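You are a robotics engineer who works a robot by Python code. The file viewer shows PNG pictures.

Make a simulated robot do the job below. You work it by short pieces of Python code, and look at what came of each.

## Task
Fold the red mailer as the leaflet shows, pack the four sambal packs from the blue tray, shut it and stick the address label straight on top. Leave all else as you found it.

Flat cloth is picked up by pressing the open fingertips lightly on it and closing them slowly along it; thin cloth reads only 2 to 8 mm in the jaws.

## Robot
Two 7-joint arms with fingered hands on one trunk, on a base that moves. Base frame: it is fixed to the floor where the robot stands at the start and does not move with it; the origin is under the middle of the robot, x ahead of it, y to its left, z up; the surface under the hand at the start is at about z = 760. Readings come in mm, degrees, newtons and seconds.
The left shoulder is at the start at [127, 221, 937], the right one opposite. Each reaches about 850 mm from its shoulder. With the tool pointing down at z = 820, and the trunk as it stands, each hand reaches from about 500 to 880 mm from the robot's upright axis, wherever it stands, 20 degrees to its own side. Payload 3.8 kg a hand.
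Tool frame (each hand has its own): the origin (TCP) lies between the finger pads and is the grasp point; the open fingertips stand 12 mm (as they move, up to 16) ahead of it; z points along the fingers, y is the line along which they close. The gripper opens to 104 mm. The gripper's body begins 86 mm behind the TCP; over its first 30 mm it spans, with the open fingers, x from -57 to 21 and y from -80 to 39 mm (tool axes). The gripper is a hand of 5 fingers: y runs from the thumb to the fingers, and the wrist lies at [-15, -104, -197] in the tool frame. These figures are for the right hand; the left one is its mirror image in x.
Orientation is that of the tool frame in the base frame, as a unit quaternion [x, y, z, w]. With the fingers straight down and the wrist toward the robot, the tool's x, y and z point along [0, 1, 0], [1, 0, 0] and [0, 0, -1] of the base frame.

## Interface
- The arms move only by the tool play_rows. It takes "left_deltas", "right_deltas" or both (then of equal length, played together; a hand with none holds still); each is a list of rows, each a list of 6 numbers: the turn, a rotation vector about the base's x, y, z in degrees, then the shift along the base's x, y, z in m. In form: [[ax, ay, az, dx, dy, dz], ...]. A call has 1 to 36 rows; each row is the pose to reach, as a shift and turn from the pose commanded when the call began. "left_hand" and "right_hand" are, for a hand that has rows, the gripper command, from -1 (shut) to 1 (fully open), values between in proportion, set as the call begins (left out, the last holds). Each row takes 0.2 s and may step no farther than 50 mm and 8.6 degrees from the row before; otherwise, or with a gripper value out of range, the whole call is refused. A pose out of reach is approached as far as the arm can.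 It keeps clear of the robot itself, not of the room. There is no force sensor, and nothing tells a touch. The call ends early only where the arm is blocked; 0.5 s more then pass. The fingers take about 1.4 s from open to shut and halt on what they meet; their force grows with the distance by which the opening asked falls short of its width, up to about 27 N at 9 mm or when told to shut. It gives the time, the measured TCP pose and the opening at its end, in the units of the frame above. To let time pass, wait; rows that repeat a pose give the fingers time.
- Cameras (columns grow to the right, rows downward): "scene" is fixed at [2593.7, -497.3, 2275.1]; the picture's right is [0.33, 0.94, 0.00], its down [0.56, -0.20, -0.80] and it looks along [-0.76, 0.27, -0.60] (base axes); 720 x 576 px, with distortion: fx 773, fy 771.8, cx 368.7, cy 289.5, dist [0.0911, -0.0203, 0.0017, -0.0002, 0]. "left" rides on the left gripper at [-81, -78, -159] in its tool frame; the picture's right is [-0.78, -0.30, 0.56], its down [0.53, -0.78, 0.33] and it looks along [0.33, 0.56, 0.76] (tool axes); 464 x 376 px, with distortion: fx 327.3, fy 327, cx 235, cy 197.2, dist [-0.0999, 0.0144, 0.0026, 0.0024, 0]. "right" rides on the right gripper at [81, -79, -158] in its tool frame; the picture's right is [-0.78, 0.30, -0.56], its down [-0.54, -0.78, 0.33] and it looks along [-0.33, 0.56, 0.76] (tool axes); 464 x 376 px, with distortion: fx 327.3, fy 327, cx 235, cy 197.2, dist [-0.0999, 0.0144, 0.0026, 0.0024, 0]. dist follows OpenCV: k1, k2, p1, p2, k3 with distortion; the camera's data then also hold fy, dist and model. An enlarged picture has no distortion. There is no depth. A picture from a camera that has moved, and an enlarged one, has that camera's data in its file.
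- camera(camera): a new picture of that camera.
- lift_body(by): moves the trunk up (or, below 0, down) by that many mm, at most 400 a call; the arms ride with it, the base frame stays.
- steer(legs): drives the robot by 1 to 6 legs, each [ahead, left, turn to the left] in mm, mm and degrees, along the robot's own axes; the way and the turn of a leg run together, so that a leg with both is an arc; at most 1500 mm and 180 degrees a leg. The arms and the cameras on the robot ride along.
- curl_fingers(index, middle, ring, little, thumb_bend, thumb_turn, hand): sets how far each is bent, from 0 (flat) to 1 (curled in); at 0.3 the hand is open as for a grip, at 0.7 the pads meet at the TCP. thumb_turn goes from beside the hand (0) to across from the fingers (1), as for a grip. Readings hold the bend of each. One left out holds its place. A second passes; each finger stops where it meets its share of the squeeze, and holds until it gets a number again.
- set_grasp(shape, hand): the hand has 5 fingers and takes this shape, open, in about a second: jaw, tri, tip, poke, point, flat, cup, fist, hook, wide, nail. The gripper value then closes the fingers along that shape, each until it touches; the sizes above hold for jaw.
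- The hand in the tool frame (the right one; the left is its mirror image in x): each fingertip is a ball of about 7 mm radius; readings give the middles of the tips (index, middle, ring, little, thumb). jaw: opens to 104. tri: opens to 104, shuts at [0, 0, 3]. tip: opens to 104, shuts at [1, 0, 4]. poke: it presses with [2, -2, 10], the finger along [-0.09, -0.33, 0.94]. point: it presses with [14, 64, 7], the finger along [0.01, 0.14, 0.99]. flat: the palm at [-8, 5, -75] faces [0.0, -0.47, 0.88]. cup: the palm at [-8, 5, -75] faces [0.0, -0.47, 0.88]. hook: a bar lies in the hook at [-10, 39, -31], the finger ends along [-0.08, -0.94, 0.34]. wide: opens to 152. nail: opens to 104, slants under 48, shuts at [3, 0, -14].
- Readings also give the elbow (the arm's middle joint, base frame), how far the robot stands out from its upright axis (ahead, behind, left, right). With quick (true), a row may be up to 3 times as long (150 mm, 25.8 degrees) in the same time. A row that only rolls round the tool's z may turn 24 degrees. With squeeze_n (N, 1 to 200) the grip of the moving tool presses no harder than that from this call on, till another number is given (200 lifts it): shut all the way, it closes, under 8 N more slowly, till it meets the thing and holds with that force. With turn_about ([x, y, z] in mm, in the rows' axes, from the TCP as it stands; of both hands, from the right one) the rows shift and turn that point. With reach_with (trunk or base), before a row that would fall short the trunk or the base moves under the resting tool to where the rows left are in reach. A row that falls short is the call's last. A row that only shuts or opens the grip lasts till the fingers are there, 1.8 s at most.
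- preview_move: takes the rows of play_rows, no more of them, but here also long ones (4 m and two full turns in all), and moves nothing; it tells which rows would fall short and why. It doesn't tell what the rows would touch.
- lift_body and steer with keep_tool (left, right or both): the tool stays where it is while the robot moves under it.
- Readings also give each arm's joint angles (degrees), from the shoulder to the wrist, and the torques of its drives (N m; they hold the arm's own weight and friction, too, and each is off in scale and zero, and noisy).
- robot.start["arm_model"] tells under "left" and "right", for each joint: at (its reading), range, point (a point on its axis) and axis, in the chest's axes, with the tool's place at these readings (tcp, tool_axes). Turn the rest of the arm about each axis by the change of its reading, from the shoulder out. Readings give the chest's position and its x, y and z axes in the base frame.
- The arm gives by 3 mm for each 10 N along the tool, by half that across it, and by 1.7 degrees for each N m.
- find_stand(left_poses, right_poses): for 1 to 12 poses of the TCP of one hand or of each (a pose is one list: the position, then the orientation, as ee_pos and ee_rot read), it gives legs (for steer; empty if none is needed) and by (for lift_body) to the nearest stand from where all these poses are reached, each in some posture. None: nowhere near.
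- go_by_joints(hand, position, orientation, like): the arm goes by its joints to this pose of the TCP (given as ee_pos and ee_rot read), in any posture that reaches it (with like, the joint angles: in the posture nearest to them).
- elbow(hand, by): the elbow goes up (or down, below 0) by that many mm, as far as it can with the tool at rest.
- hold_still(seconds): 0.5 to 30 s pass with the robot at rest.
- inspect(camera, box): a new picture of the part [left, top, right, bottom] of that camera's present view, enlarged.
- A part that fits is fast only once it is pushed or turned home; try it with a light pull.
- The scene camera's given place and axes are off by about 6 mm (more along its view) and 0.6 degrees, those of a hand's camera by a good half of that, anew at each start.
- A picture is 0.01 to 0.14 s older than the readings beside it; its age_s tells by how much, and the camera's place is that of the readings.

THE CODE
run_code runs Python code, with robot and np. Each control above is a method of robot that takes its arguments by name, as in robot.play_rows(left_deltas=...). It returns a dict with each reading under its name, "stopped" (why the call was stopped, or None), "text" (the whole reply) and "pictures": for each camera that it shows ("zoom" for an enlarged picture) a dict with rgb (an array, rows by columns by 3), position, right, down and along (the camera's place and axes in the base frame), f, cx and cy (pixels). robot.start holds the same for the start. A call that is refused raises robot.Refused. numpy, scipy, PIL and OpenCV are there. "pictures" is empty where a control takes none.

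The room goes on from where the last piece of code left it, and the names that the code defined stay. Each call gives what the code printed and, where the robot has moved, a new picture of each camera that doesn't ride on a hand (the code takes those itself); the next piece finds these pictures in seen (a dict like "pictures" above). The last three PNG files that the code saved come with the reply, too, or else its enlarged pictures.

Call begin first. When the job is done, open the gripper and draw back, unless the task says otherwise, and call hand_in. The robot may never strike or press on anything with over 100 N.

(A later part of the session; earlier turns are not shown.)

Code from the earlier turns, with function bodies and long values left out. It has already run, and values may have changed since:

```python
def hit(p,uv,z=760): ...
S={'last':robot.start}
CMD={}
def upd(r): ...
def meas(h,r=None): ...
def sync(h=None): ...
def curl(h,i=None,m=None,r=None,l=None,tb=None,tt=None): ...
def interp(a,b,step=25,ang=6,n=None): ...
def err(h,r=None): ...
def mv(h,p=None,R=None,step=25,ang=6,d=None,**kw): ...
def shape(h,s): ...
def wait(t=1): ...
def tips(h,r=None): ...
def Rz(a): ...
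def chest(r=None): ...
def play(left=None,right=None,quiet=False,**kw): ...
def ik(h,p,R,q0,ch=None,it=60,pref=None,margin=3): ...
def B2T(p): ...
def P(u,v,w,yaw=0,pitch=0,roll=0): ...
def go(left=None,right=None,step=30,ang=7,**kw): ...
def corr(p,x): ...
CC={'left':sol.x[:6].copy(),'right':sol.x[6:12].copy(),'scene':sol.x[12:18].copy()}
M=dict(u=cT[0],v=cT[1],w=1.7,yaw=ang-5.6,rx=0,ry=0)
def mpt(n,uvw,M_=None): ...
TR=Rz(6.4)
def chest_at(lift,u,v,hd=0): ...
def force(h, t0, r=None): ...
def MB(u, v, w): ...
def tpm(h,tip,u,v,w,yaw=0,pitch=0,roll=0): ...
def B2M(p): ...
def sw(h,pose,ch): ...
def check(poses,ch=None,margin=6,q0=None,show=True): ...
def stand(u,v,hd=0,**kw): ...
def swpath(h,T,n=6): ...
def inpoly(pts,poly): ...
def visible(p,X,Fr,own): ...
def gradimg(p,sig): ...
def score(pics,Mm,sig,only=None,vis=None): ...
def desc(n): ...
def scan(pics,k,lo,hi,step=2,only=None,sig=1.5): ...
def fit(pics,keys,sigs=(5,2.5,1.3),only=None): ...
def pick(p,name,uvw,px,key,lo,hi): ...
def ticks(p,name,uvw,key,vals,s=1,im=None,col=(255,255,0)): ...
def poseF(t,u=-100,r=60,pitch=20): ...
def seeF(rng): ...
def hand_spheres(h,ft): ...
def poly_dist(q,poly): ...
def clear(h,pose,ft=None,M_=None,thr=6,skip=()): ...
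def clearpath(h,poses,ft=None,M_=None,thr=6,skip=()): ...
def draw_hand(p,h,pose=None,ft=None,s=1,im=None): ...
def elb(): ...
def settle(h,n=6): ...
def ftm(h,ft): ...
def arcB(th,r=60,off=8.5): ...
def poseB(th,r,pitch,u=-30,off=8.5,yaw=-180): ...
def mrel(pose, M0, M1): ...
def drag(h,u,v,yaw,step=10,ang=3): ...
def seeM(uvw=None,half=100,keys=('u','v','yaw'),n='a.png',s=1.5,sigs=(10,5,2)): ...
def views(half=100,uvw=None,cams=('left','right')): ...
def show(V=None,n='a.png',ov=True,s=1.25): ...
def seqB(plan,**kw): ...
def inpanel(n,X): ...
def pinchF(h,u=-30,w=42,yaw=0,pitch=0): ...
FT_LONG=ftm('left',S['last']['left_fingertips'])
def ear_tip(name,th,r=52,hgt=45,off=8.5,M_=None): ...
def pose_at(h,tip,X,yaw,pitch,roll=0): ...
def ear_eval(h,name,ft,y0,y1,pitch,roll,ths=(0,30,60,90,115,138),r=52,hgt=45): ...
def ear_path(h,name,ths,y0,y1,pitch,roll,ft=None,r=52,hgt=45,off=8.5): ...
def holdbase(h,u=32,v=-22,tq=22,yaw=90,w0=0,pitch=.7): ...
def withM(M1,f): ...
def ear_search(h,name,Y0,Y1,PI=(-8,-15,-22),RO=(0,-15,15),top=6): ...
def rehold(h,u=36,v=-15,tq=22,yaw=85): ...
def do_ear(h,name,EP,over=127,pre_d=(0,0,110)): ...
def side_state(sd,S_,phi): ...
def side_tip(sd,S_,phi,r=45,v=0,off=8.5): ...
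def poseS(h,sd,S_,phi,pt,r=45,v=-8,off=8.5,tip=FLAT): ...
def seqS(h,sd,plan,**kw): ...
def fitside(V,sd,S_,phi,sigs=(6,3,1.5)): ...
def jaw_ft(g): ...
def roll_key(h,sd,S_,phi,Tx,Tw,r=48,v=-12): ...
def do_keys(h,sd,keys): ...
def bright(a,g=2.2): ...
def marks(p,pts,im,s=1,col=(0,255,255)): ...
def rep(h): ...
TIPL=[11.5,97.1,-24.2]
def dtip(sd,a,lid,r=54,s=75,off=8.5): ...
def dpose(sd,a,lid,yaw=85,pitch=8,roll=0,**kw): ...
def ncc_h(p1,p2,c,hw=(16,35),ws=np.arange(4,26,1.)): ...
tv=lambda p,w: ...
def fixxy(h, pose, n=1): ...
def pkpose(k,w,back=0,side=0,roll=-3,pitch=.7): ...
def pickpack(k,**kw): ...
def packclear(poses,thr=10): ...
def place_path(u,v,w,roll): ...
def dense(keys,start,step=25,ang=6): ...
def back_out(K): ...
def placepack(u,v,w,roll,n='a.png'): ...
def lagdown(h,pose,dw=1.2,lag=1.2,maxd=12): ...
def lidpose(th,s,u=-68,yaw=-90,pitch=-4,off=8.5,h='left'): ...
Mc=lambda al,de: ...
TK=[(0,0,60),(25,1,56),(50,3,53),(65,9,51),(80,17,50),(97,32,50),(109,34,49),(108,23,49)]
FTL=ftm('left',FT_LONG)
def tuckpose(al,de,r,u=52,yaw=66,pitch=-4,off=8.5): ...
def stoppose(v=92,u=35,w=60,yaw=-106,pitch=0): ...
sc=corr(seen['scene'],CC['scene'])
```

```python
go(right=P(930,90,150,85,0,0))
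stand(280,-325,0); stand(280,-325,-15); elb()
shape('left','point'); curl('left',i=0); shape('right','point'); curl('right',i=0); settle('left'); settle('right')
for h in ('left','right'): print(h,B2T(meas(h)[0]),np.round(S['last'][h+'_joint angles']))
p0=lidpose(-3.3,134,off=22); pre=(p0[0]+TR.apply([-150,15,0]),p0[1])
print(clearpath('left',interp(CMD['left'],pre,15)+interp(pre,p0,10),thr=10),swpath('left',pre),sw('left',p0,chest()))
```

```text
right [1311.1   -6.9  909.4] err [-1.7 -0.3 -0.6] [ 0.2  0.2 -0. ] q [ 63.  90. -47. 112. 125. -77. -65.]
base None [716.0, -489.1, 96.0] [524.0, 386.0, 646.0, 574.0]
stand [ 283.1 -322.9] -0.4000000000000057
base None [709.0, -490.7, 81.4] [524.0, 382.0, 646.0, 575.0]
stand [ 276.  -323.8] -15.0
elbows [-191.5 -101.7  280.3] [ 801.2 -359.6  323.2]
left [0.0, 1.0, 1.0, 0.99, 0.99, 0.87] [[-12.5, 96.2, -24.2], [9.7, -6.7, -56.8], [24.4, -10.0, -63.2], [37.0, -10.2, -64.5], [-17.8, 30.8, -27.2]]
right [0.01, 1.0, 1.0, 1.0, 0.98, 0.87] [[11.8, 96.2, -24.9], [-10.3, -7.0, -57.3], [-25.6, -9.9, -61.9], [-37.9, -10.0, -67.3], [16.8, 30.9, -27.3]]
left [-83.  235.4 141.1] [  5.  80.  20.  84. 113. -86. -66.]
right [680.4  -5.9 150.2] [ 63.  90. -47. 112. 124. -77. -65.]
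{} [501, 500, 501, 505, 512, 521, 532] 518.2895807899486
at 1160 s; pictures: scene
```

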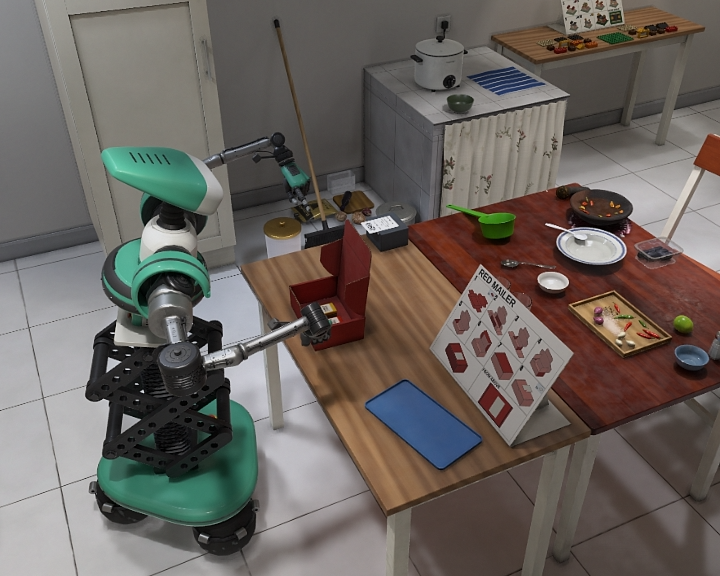

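```python
def relax(h,T=None,like=None):
    T=T or CMD[h]; q,e,pts=ik(h,*T,like); print('ik',q.round(0),round(e,1),B2T(pts[3]).round(0))
    r=upd(robot.go_by_joints(hand=h,position=[float(x) for x in T[0]],orientation=[float(x) for x in T[1].as_quat()],like=[float(x) for x in q])); sync(h)
    print(r['stopped'],np.round(r[h+'_joint angles']),B2T(meas(h)[0])); elb()
relax('right',P(690,30,150,75,0),[30,50,-15,105,90,-90,-55])
go(left=pre); elb()
if S['last']['left_joint angles'][1]>70: upd(robot.elbow(hand='left',by=-60)); sync('left')
go(left=p0,step=20)
t0L=np.array(S['last']['left_joint torques'])
V=views(80,uvw=MB(0,30,110)); show(V)
```

```text
ik [  42.   58.   -8.  102.  101. -104.  -60.] 0.0 [ 774. -277.  201.]
None [  41.   58.   -7.  102.  102. -104.  -60.] [690.9  29.9 149.7]
elbows [-194.1 -101.8  280.5] [ 771.1 -276.6  199.2]
left [464.2 112.2 952.2] err [1.1 0.1 0.6] [-0.  -0.3  0.1] q [-38. 126.  40.  74. 148. -72. -77.]
elbows [-93.8  13.1 429.9] [ 771.5 -277.2  200.8]
left [613.7 113.7 951.4] err [-0.1 -0.2 -0.2] [0.  0.3 0.1] q [-56. 134.  68.  79. 132. -67. -55.]
at 1167 s; pictures: scene, a.png
```

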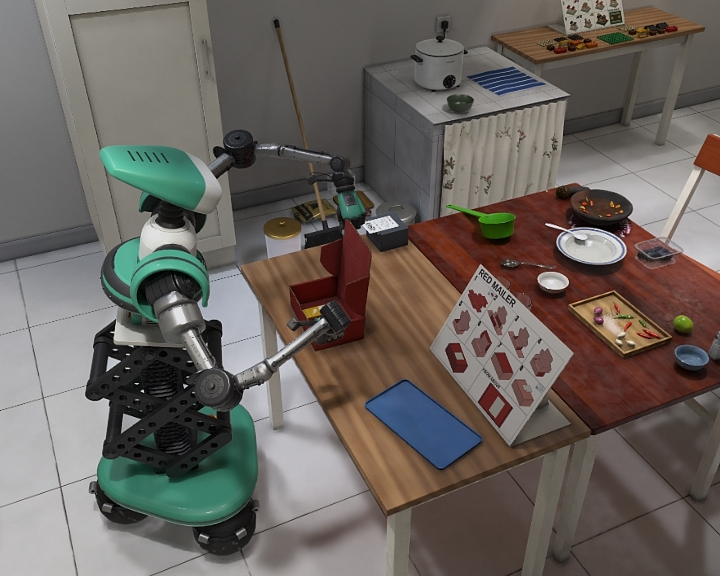

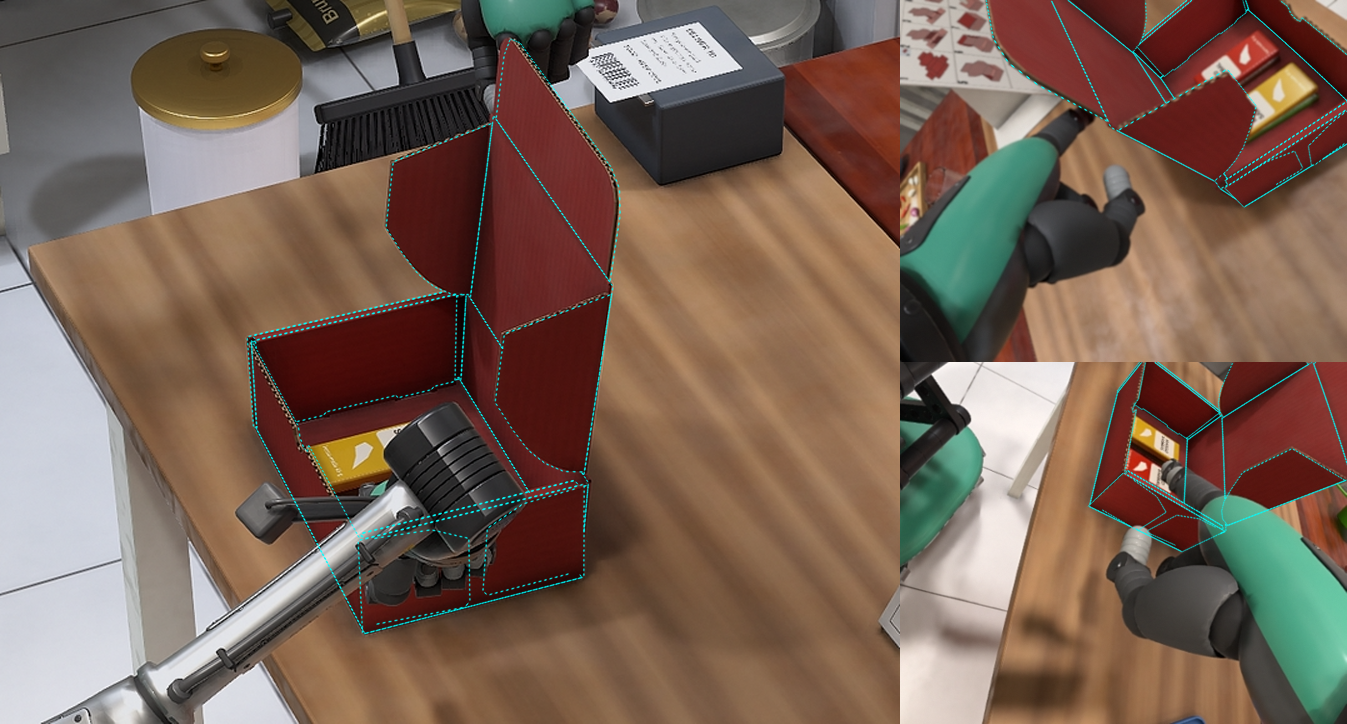

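```python
go(left=pre,quiet=True); T=(pre[0]+TR.apply([-110,-50,10]),pre[1]); go(left=T)
relax('left',T,[65,45,-25,85,90,-100,-55])
go(left=pre); go(left=p0,step=20); elb()
t0L=np.array(S['last']['left_joint torques'])
```

```text
left [358.4  50.5 960.6] err [-0.9  0.3 -1. ] [0.2 0.1 0.1] q [-45. 103.  63.  80. 128. -88. -75.]
ik [  59.   64.  -15.   80.   98. -109.  -66.] 0.1 [-138.  -19.  258.]
None [  58.   62.  -13.   80.   96. -111.  -66.] [-11.  252.5 202.7]
elbows [-133.4  -15.7  250.4] [ 771.  -278.6  205.6]
left [463.8 113.9 950.2] err [ 0.7  1.8 -1.4] [ 0.3  0.1 -0.3] q [  73.   50.  -30.   74.   91. -104.  -60.]
left [613.3 114.1 949.1] err [-0.5  0.2 -2.5] [ 0.3  0.1 -0.3] q [ 77.  36. -37.  79.  85. -97. -45.]
elbows [ -6.4  68.1 246.1] [ 771.  -278.6  205.6]
at 1178 s; pictures: scene
```

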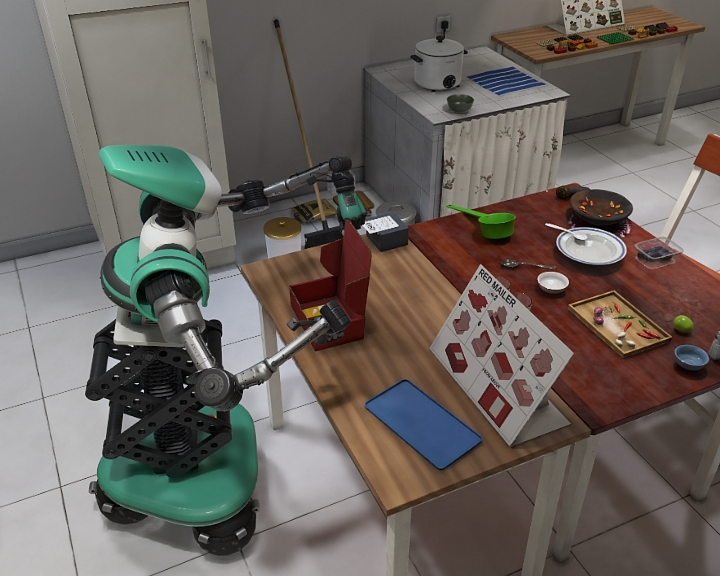

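```python
def lidpose(th,s,u=-35,yaw=-100,pitch=-6,off=8.5,h='left'):
    return pose_at(h,TIPL,mpt('lid',[u,154+s,-off],{**M,'lid':th}),yaw,pitch)
sA=lambda th: float(np.interp(th,[-3,15,30,45,65,95],[132,125,119,114,110,105]))
for th in (-3,15,45,92): print(th,clear('left',lidpose(th,sA(th)),FTL,{**M,'lid':th},thr=10),round(sw('left',lidpose(th,sA(th)),chest())))
go(right=P(650,-55,110,55,0),left=lidpose(-3.3,134,off=20),step=15)
play(left=[lidpose(th,sA(th)) for th in np.arange(-3,31,4.1)],quiet=True); print(force('left',t0L),err('left'))
BODY=['base','F','SR','PR','PL','SL']
V=views(80,uvw=MB(0,20,100)); M['lid']=30; fit(V,['u','v','yaw'],sigs=(4,2,1.3),only=BODY); print(scan(V,'lid',20,40,.5,only=['DL','DR'])); show(V)
```

```text
-3 {'index/lid': 0.5, 'thumb/lid': 4.0, 'index/tuck': 1.6, 'palm/tuck': 3.6, 'thumb/tuck': 5.7, 'thumb/DL': 5.6} 543
15 {'index/lid': 0.5, 'thumb/lid': 7.0, 'index/tuck': 9.1, 'thumb/DL': 8.5} 503
45 {'index/lid': 0.5} 448
92 {'index/lid': 0.5, 'thumb/lid': 9.9} 413
left [648.9 130.7 953.9] err [ 0.  -0.2 -1.4] [ 0.2 -0.1 -0.2] q [  84.   26.  -41.   66.   84. -101.  -56.]
right [1050.5 -182.2  869.9] err [-0.2 -0.3 -0.1] [ 0.1 -0.5 -0.1] q [ -7.  55.  31. 130.  95. -90. -44.]
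[-0.5  1.2  1.4] (array([-0.9, -0.4, -2.4]), array([ 0.2, -0.2, -0.1]))
{'u': 406.3, 'v': 120.9, 'yaw': 3.2}
20.0
at 1182 s; pictures: scene, a.png
```

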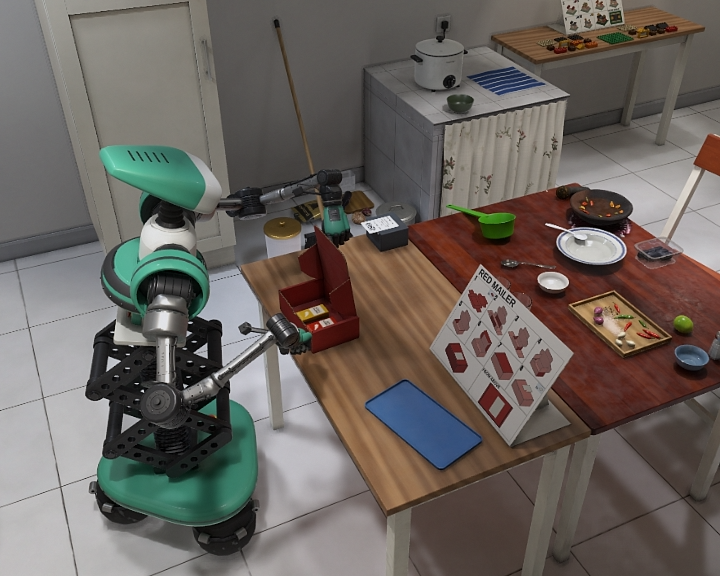

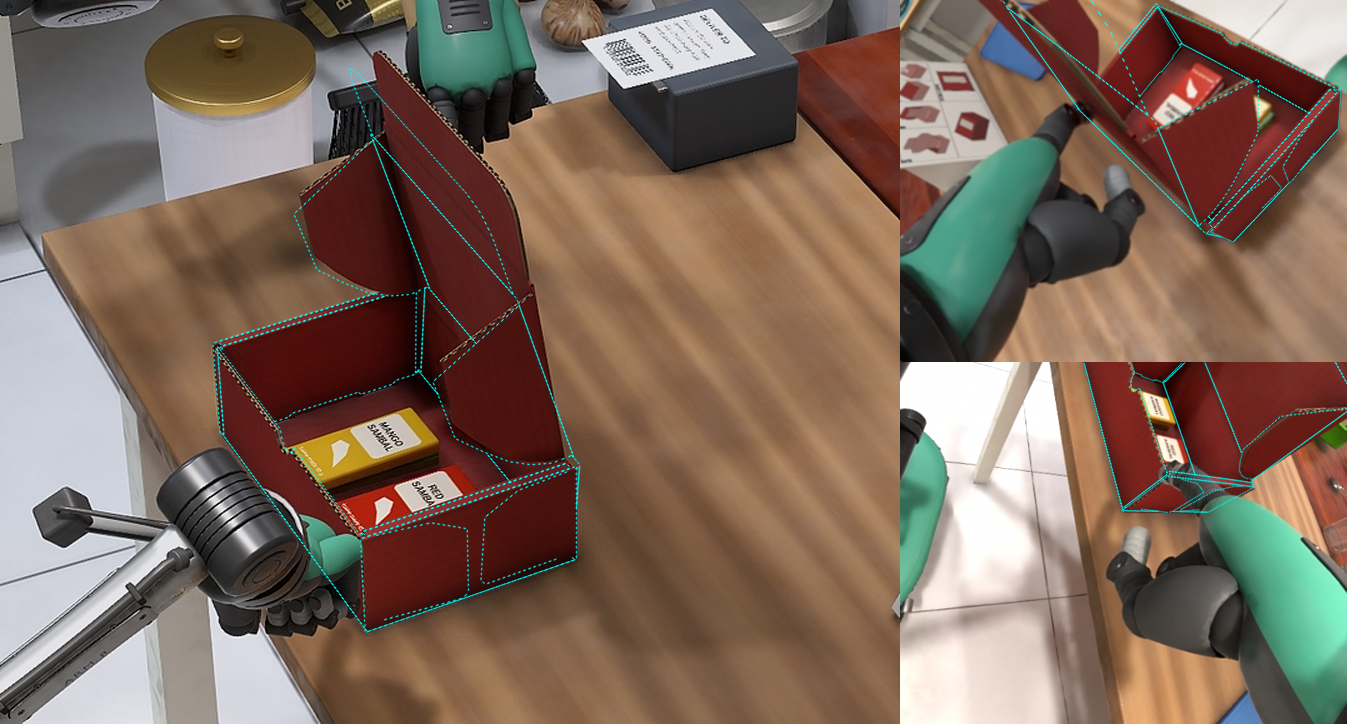

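```python
print(scan(V,'lid',5,20,.5,only=['DL','DR','tuck']))
play(left=[lidpose(th,122) for th in (12,6,0,-6,-12)],quiet=True); wait(.5)
V=views(80,uvw=MB(0,20,100)); fit(V,['u','v','yaw'],sigs=(3,1.3),only=BODY); print(scan(V,'lid',-10,15,.5,only=['DL','DR','tuck'])); fit(V,['B','lid'],sigs=(2,1.3)); show(V)
def frontpose(v,u=50,w=58,yaw=66,pitch=-4): return tpm('right',TIPL,u,v,w,yaw,pitch)
f0=frontpose(-105); print(clearpath('right',interp(CMD['right'],f0,10),thr=12),swpath('right',f0),clear('right',frontpose(-85),thr=12))
```

```text
15.0
{'u': 406.2, 'v': 120.2, 'yaw': 3.5}
10.0
{'B': 89.0, 'lid': 5.5}
{} [317, 316, 317, 319, 322, 327, 334] {'middle/F': 10.9, 'index/F': 0.6, 'middle/SR': 7.9, 'ring/SR': 9.6, 'middle/PR': 11.5, 'ring/PR': 10.5, 'middle/EFR': 11.8}
at 1184 s; pictures: scene, a.png
```

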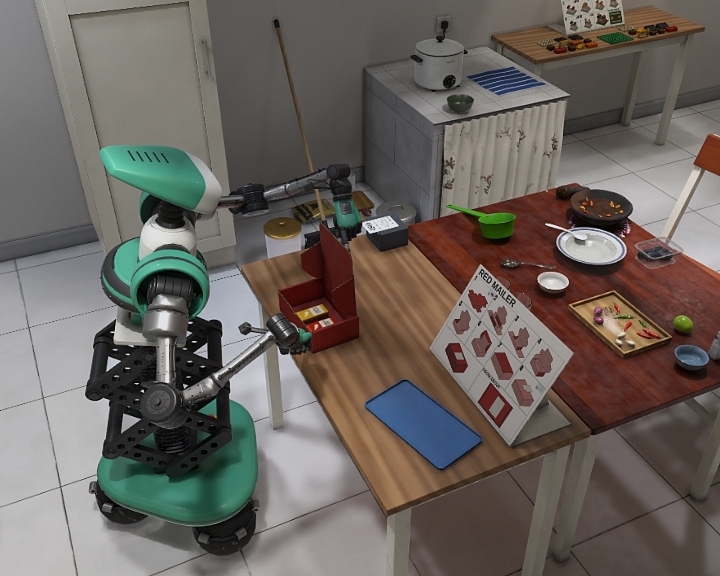

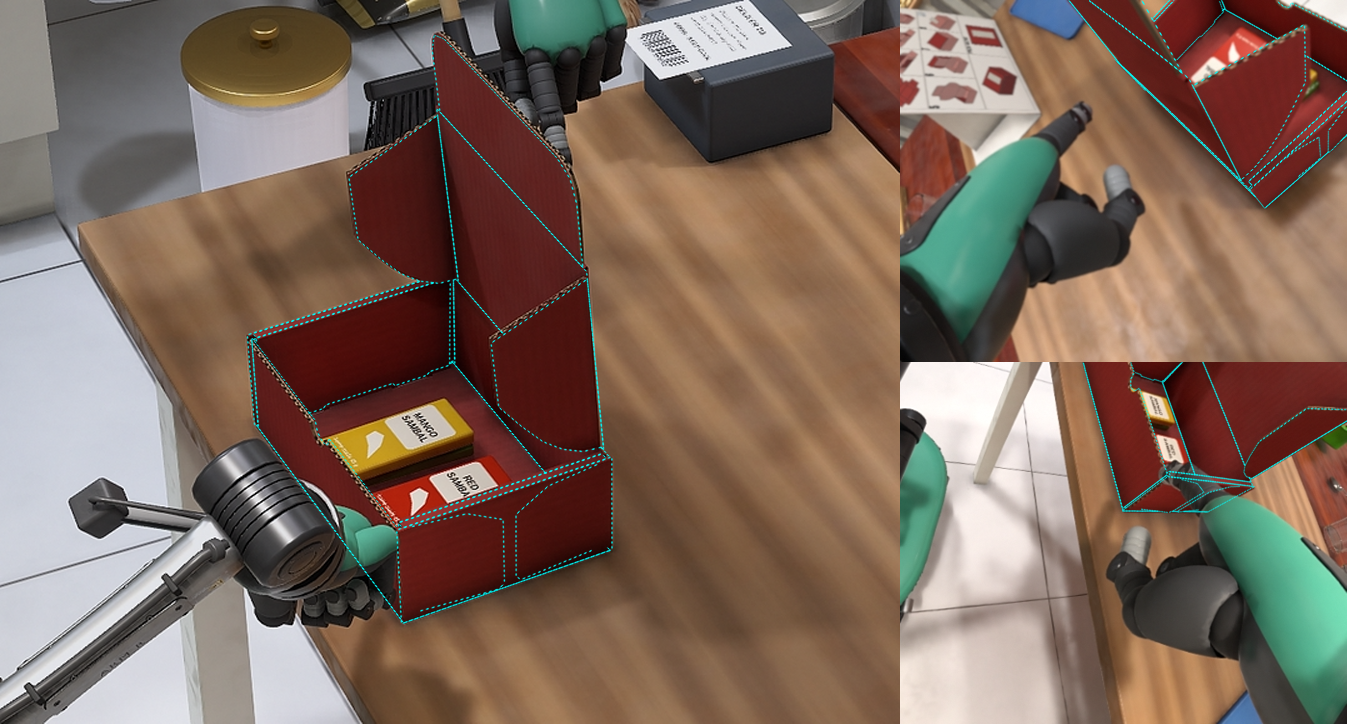

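```python
def frontpose(v,u=42,w=55,yaw=58,pitch=-4): return tpm('right',TIPL,u,v,w,yaw,pitch)
f0=frontpose(-103); print(clear('right',frontpose(-85),thr=14),swpath('right',f0))
go(right=f0,left=(CMD['left'][0]+TR.apply([0,42,0]),CMD['left'][1]),step=20)
go(right=frontpose(-88),step=10,quiet=True); pe=frontpose(-85+42); go(right=(pe[0],Rz(6)*pe[1]),step=6)
M['v']+=33; M['yaw']+=8
V=views(80,uvw=MB(0,20,100)); fit(V,['u','v','yaw'],sigs=(8,4,2,1.3),only=BODY); fit(V,['B','lid'],sigs=(2,1.3)); show(V); print(B2M(tips('right')[0]))
```

```text
{'index/F': 0.8, 'ring/F': 11.5, 'ring/SR': 8.2, 'little/SR': 12.8, 'ring/PR': 11.5, 'ring/EFR': 12.4} [317, 311, 307, 304, 304, 305, 308]
left [628.5 136.4 938.6] err [-1.4 -0.  -1.2] [ 0.1 -0.  -0.3] q [ 81.  30. -40.  69.  82. -98. -52.]
right [ 942.3 -156.3  798.6] err [-1.5 -0.8  1. ] [-0.2 -0.2 -0.3] q [ 14.  58. -11. 132.  79. -78. -34.]
right [932.1 -97.3 798.1] err [-1.3 -0.9  0.5] [-0.1 -0.1  0. ] q [ 32.  48. -24. 119.  78. -85. -40.]
{'u': 401.6, 'v': 149.5, 'yaw': 10.1}
{'B': 89.5, 'lid': 4.6}
[ 31.  -86.7  55.6]
at 1189 s; pictures: scene, a.png
```

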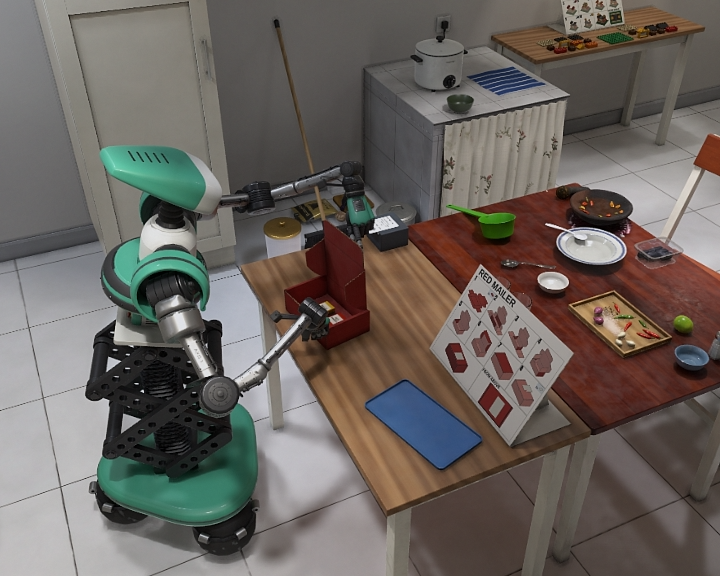

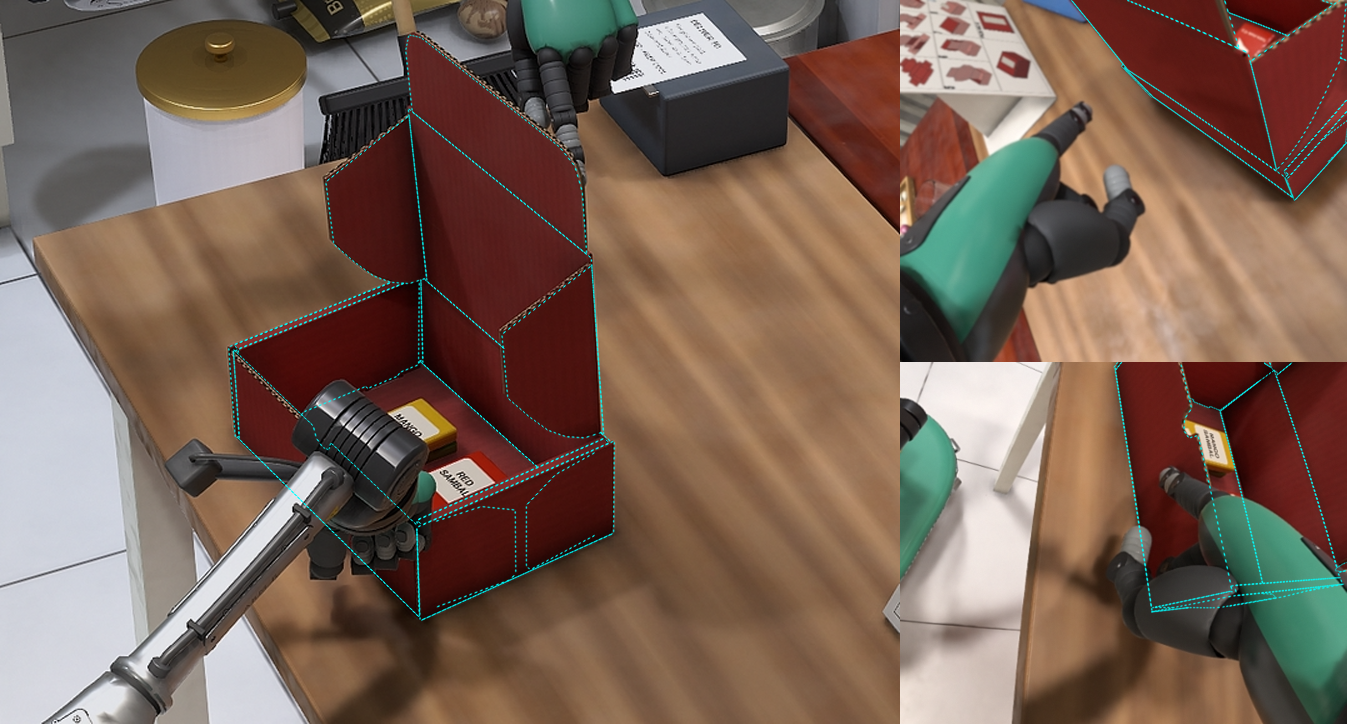

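```python
def lidpose(th,s,u=16,off=8.5,h='left'):
    return pose_at(h,TIPL,mpt('lid',[u,154+s,-off],{**M,'lid':th}),np.interp(th,[0,90],[-107,-95]),np.interp(th,[0,90],[-4,-13]))
sA=lambda th: float(np.interp(th,[0,15,30,45,65,95],[130,126,120,115,110,105]))
for th in (4,15,45,70,92): print(th,clear('left',lidpose(th,sA(th)),FTL,{**M,'lid':th},thr=10),round(sw('left',lidpose(th,sA(th)),chest())),clear('right',meas('right'),None,{**M,'lid':th},thr=15,skip=('F','SR','PR','EFR')))
go(left=lidpose(4.6,131,off=20),step=15); t0L=np.array(S['last']['left_joint torques'])
play(left=[lidpose(th,sA(th)) for th in np.arange(4,37,4)],quiet=True); print(force('left',t0L),err('left'))
V=views(80,uvw=MB(0,20,100)); M['lid']=33; fit(V,['u','v','yaw'],sigs=(4,2,1.3),only=BODY); print(scan(V,'lid',15,45,.5,only=['DL','DR'])); show(V)
```

```text
4 {'index/lid': 0.5, 'index/tuck': 7.1} 500 {'ring/IR': 12.6, 'little/IR': 10.9}
15 {'index/lid': 0.5} 474 {'ring/IR': 12.6, 'little/IR': 10.9}
45 {'index/lid': 0.5} 418 {'ring/IR': 12.6, 'little/IR': 10.9}
70 {'index/lid': 0.5} 390 {'palm/lid': 10.1, 'little/lid': 12.8, 'ring/tuck': 13.1, 'little/tuck': 13.1, 'palm/tuck': 8.9, 'ring/IR': 12.6, 'little/IR': 10.9, 'palm/DR': 12.3}
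92 {'index/lid': 0.5} 383 {'index/lid': 13.4, 'middle/tuck': -6.9, 'index/tuck': -6.9, 'ring/tuck': 5.8, 'thumb/tuck': -2.5, 'ring/IR': 12.6, 'little/IR': 10.9}
left [672.1  94.1 953.4] err [-0.7  0.6 -1.3] [ 0.4  0.2 -0.2] q [ 78.  30. -39.  82.  83. -97. -40.]
[1.4 1.2 3.4] (array([ 1.5,  0.5, -0. ]), array([ 0.4, -0.4, -0.1]))
{'u': 402.6, 'v': 149.7, 'yaw': 9.9}
38.5
at 1192 s; pictures: scene, a.png
```

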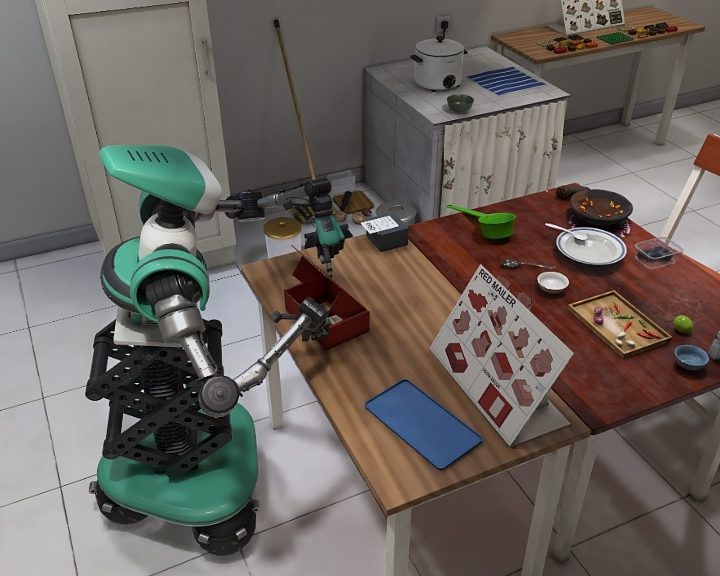

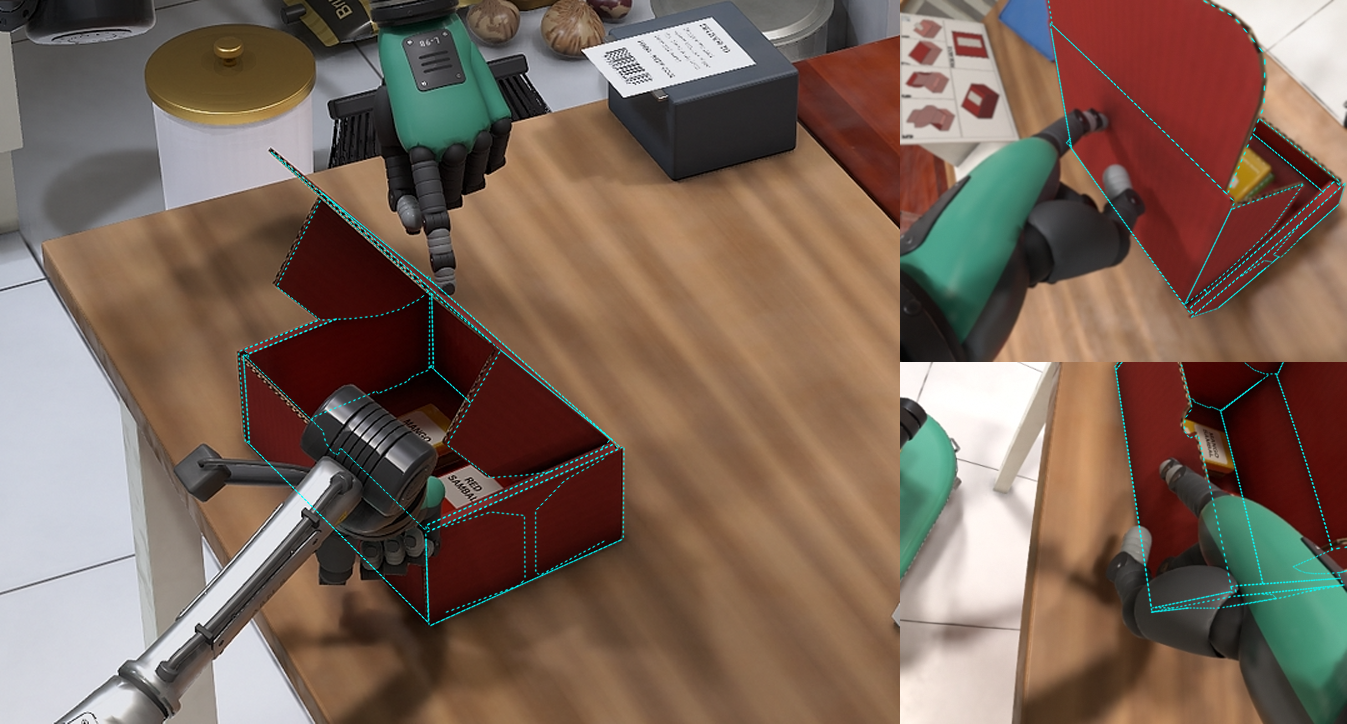

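```python
play(left=[lidpose(th,sA(th)) for th in np.arange(40,63,3)],quiet=True); print(force('left',t0L),err('left'))
V=views(70,uvw=MB(0,0,90)); M['lid']=63; fit(V,['u','v','yaw'],sigs=(3,1.3),only=BODY); print(scan(V,'lid',50,75,.5)); show(V)
```

```text
[0.5 0.9 4.3] (array([-0.1,  0.5, -0.6]), array([0.3, 0.1, 0.1]))
{'u': 402.5, 'v': 150.0, 'yaw': 9.7}
58.5
at 1195 s; pictures: scene, a.png
```

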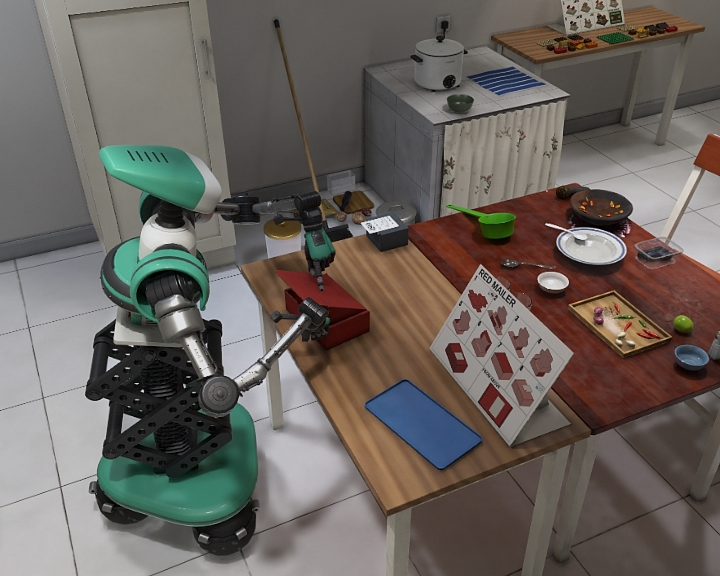

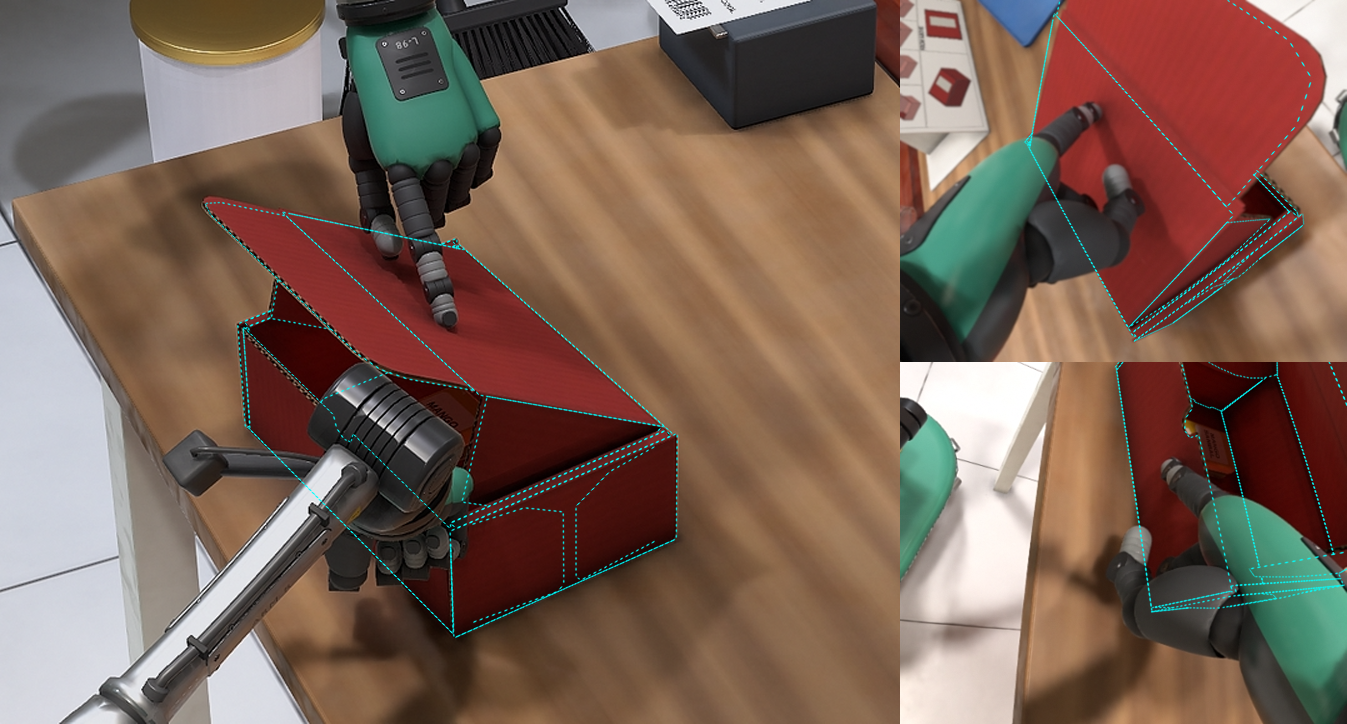

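```python
play(left=[lidpose(th,sA(th)) for th in (64,67,69)],quiet=True)
mv('right',d=(TR*Rz(M['yaw'])).apply([4,-12,0]),step=6,quiet=True)
go(right=tpm('right',TIPL,160,-135,75,66,-4),step=20)
play(left=[lidpose(th,sA(th)) for th in np.arange(72,91,3)],quiet=True); print(force('left',t0L),err('left'))
V=views(70,uvw=MB(0,-20,70)); M['lid']=88; fit(V,['u','v','yaw'],sigs=(3,1.3),only=BODY); print(scan(V,'lid',75,95,.5)); fit(V,['B','lid','tuck'],sigs=(2,1.3)); show(V); print(B2M(tips('left')[0]))
```

```text
right [1072.   -93.4  816.8] err [-0.2  0.1 -0.8] [ 0.2 -0.2 -0. ] q [ 32.  58. -13. 103.  93. -93. -67.]
[ 0.  -0.6  4.4] (array([-0.5,  1.1, -1.6]), array([ 0. , -0.4, -0.2]))
{'u': 401.9, 'v': 152.8, 'yaw': 10.0}
89.0
{'B': 92.6, 'lid': 85.4, 'tuck': 1.4}
[ 12.4 -38.9  88.3]
at 1202 s; pictures: scene, a.png
```

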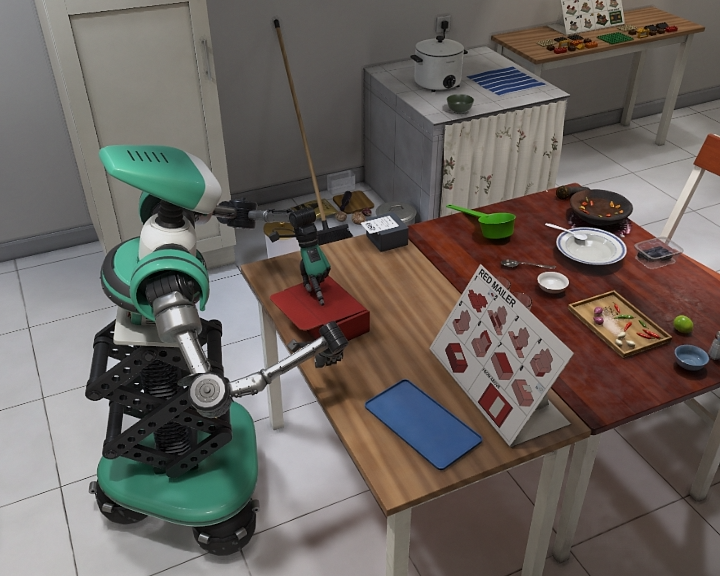

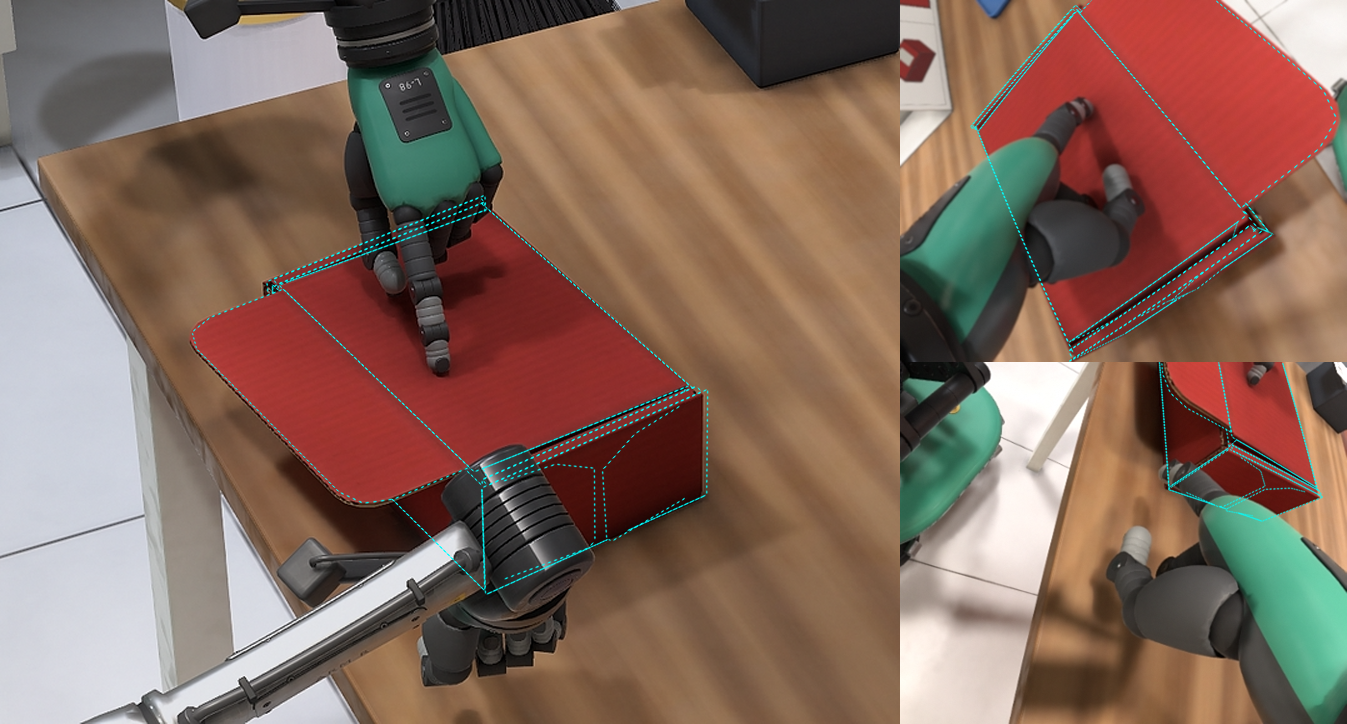

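```python
M['B']=90; M['lid']=88; M['v']=150.5; fit(V,['u','v','yaw','lid','tuck'],sigs=(2,1.3)); show(V,n='b.png')
def tuckpose(al,de,r,u=42,yaw=52,pitch=-5,off=8.5):
    return pose_at('right',TIPL,mpt('tuck',[u,303+r,-off],{**M,'lid':180-M['B']-de,'tuck':al}),yaw,pitch)
for al,de,r in TK: print(al,de,clear('right',tuckpose(al,de,r),FT_LONG,Mc(al,de),thr=14),round(sw('right',tuckpose(al,de,r),chest())))
def stoppose(v=86,u=32,w=58,yaw=-106,pitch=0): return tpm('left',TIPL,u,v,w,yaw,pitch)
print(clear('left',stoppose(),FTL,Mc(100,34),thr=12),sw('left',stoppose(),chest()))
k1=tpm('right',TIPL,150,-140,115,60,-5); k2=tuckpose(0,2,60,off=28)
print(clearpath('right',dense([k1,k2],CMD['right'],10),thr=12))
```

```text
{'u': 402.0, 'v': 148.8, 'yaw': 9.7, 'lid': 87.5, 'tuck': 2.6}
0 0 {'index/tuck': 0.5} 310
25 1 {'index/tuck': 0.5} 319
50 3 {'index/tuck': 0.5} 332
65 9 {'index/tuck': 0.5} 336
80 17 {'index/F': 12.2, 'index/tuck': 0.5} 341
97 32 {'index/tuck': 0.5} 352
109 34 {'index/tuck': 0.5} 361
108 23 {'index/F': 1.5, 'index/tuck': 0.5} 359
{'index/B': 1.5, 'index/lid': 8.2} 517.4402516449104
{}
at 1202 s; pictures: b.png
```

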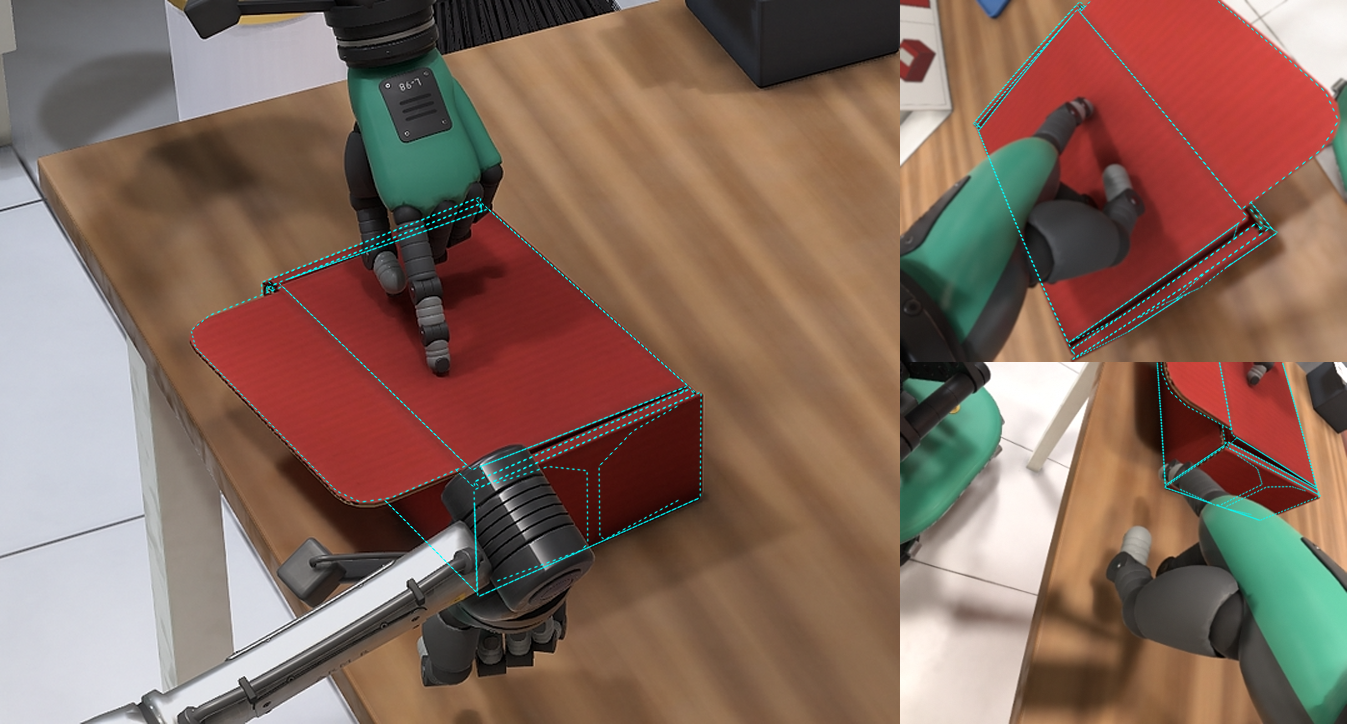

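```python
M.update(u=401.9,v=152.5,yaw=9.9,B=92.6,lid=85.4,tuck=1.4)
k1=tpm('right',TIPL,150,-142,115,60,-5); k2=tuckpose(0,2,58,off=26)
play(right=dense([k1,k2],CMD['right'],20),quiet=True); t0R=np.array(S['last']['right_joint torques'])
play(right=dense([tuckpose(0,2,58),tuckpose(8,1.5,58),tuckpose(15,1,57)],CMD['right'],5),quiet=True); print(force('right',t0R),err('right')[0])
mv('left',d=[0,0,30],step=6,quiet=True)
V=views(70,uvw=MB(0,-20,70)); M['tuck']=17; fit(V,['u','v','yaw'],sigs=(2,1.3),only=BODY); fit(V,['B','lid','tuck'],sigs=(3,2,1.3)); show(V); print(inpanel('tuck',tips('right')[0]))
```

```text
[-0.1  1.  -0.4] [-0.3  0.1  0.5]
{'u': 402.6, 'v': 150.1, 'yaw': 9.7}
{'B': 90.5, 'lid': 89.0, 'tuck': 2.6}
[ 36.8 357.5  -4.7]
at 1208 s; pictures: scene, a.png
```

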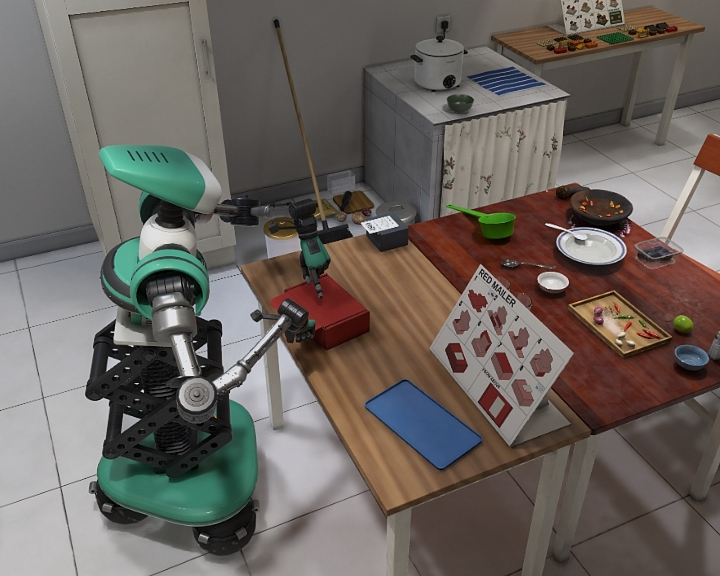

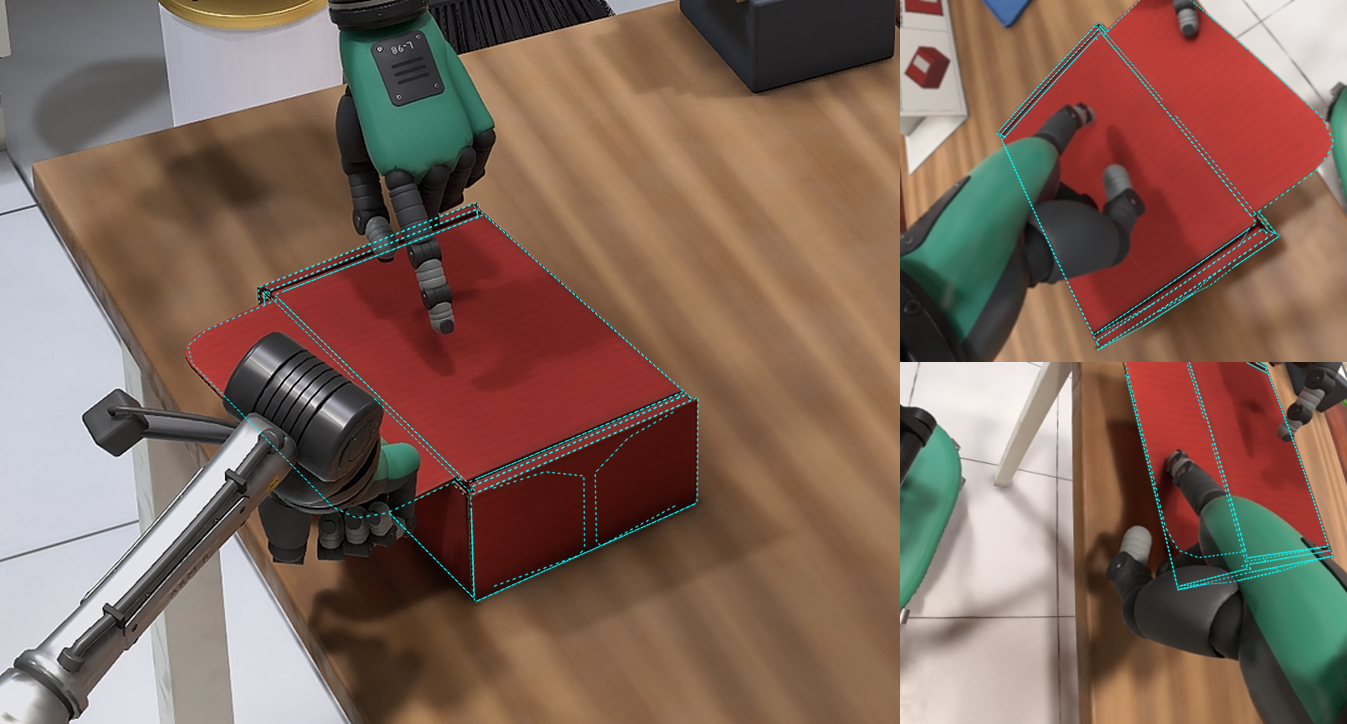

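```python
print(S['last']['right_fingertips'][0],B2M(tips('right')[0]),B2M(CMD['right'][0]+CMD['right'][1].apply(TIPL)))
M.update(u=402.3,v=151.2,B=91.5,lid=87.5)
k1=tpm('left',TIPL,28,104,125,-106,-4); k2=stoppose(v=100); k3=stoppose(v=85)
print(clearpath('left',dense([k1,k2,k3],CMD['left'],10),thr=8))
play(left=dense([k1,k2],CMD['left'],20)+dense([k3],k2,5),quiet=True); t0L=np.array(S['last']['left_joint torques']); print(B2M(tips('left')[0]))
play(right=[tuckpose(*k) for k in [(20,1,57),(26,1,56),(32,1,55),(38,1.5,55),(44,2,54),(50,2.5,53)]],quiet=True); print(force('right',t0R),force('left',t0L),S['last']['right_fingertips'][0])
V=views(70,uvw=MB(0,-20,70)); fit(V,['u','v','yaw'],sigs=(2,1.3),only=BODY); print(scan(V,'tuck',15,60,1)); fit(V,['lid','tuck'],sigs=(2,1.3)); show(V); print(inpanel('tuck',tips('right')[0]))
```

```text
[12.7, 102.4, -30.9] [  36.8 -127.8   83.3] [  42.3 -130.7   76.2]
{'index/B': 2.2}
[30.5 84.3 57.3]
[-1.3 -1.8  2.6] [ 0.3  1.  -1.5] [12.0, 96.2, -25.1]
{'u': 401.4, 'v': 153.3, 'yaw': 10.0}
33.0
{'lid': 86.3, 'tuck': 39.3}
[ 40.3 356.4  -5.1]
at 1213 s; pictures: scene, a.png
```

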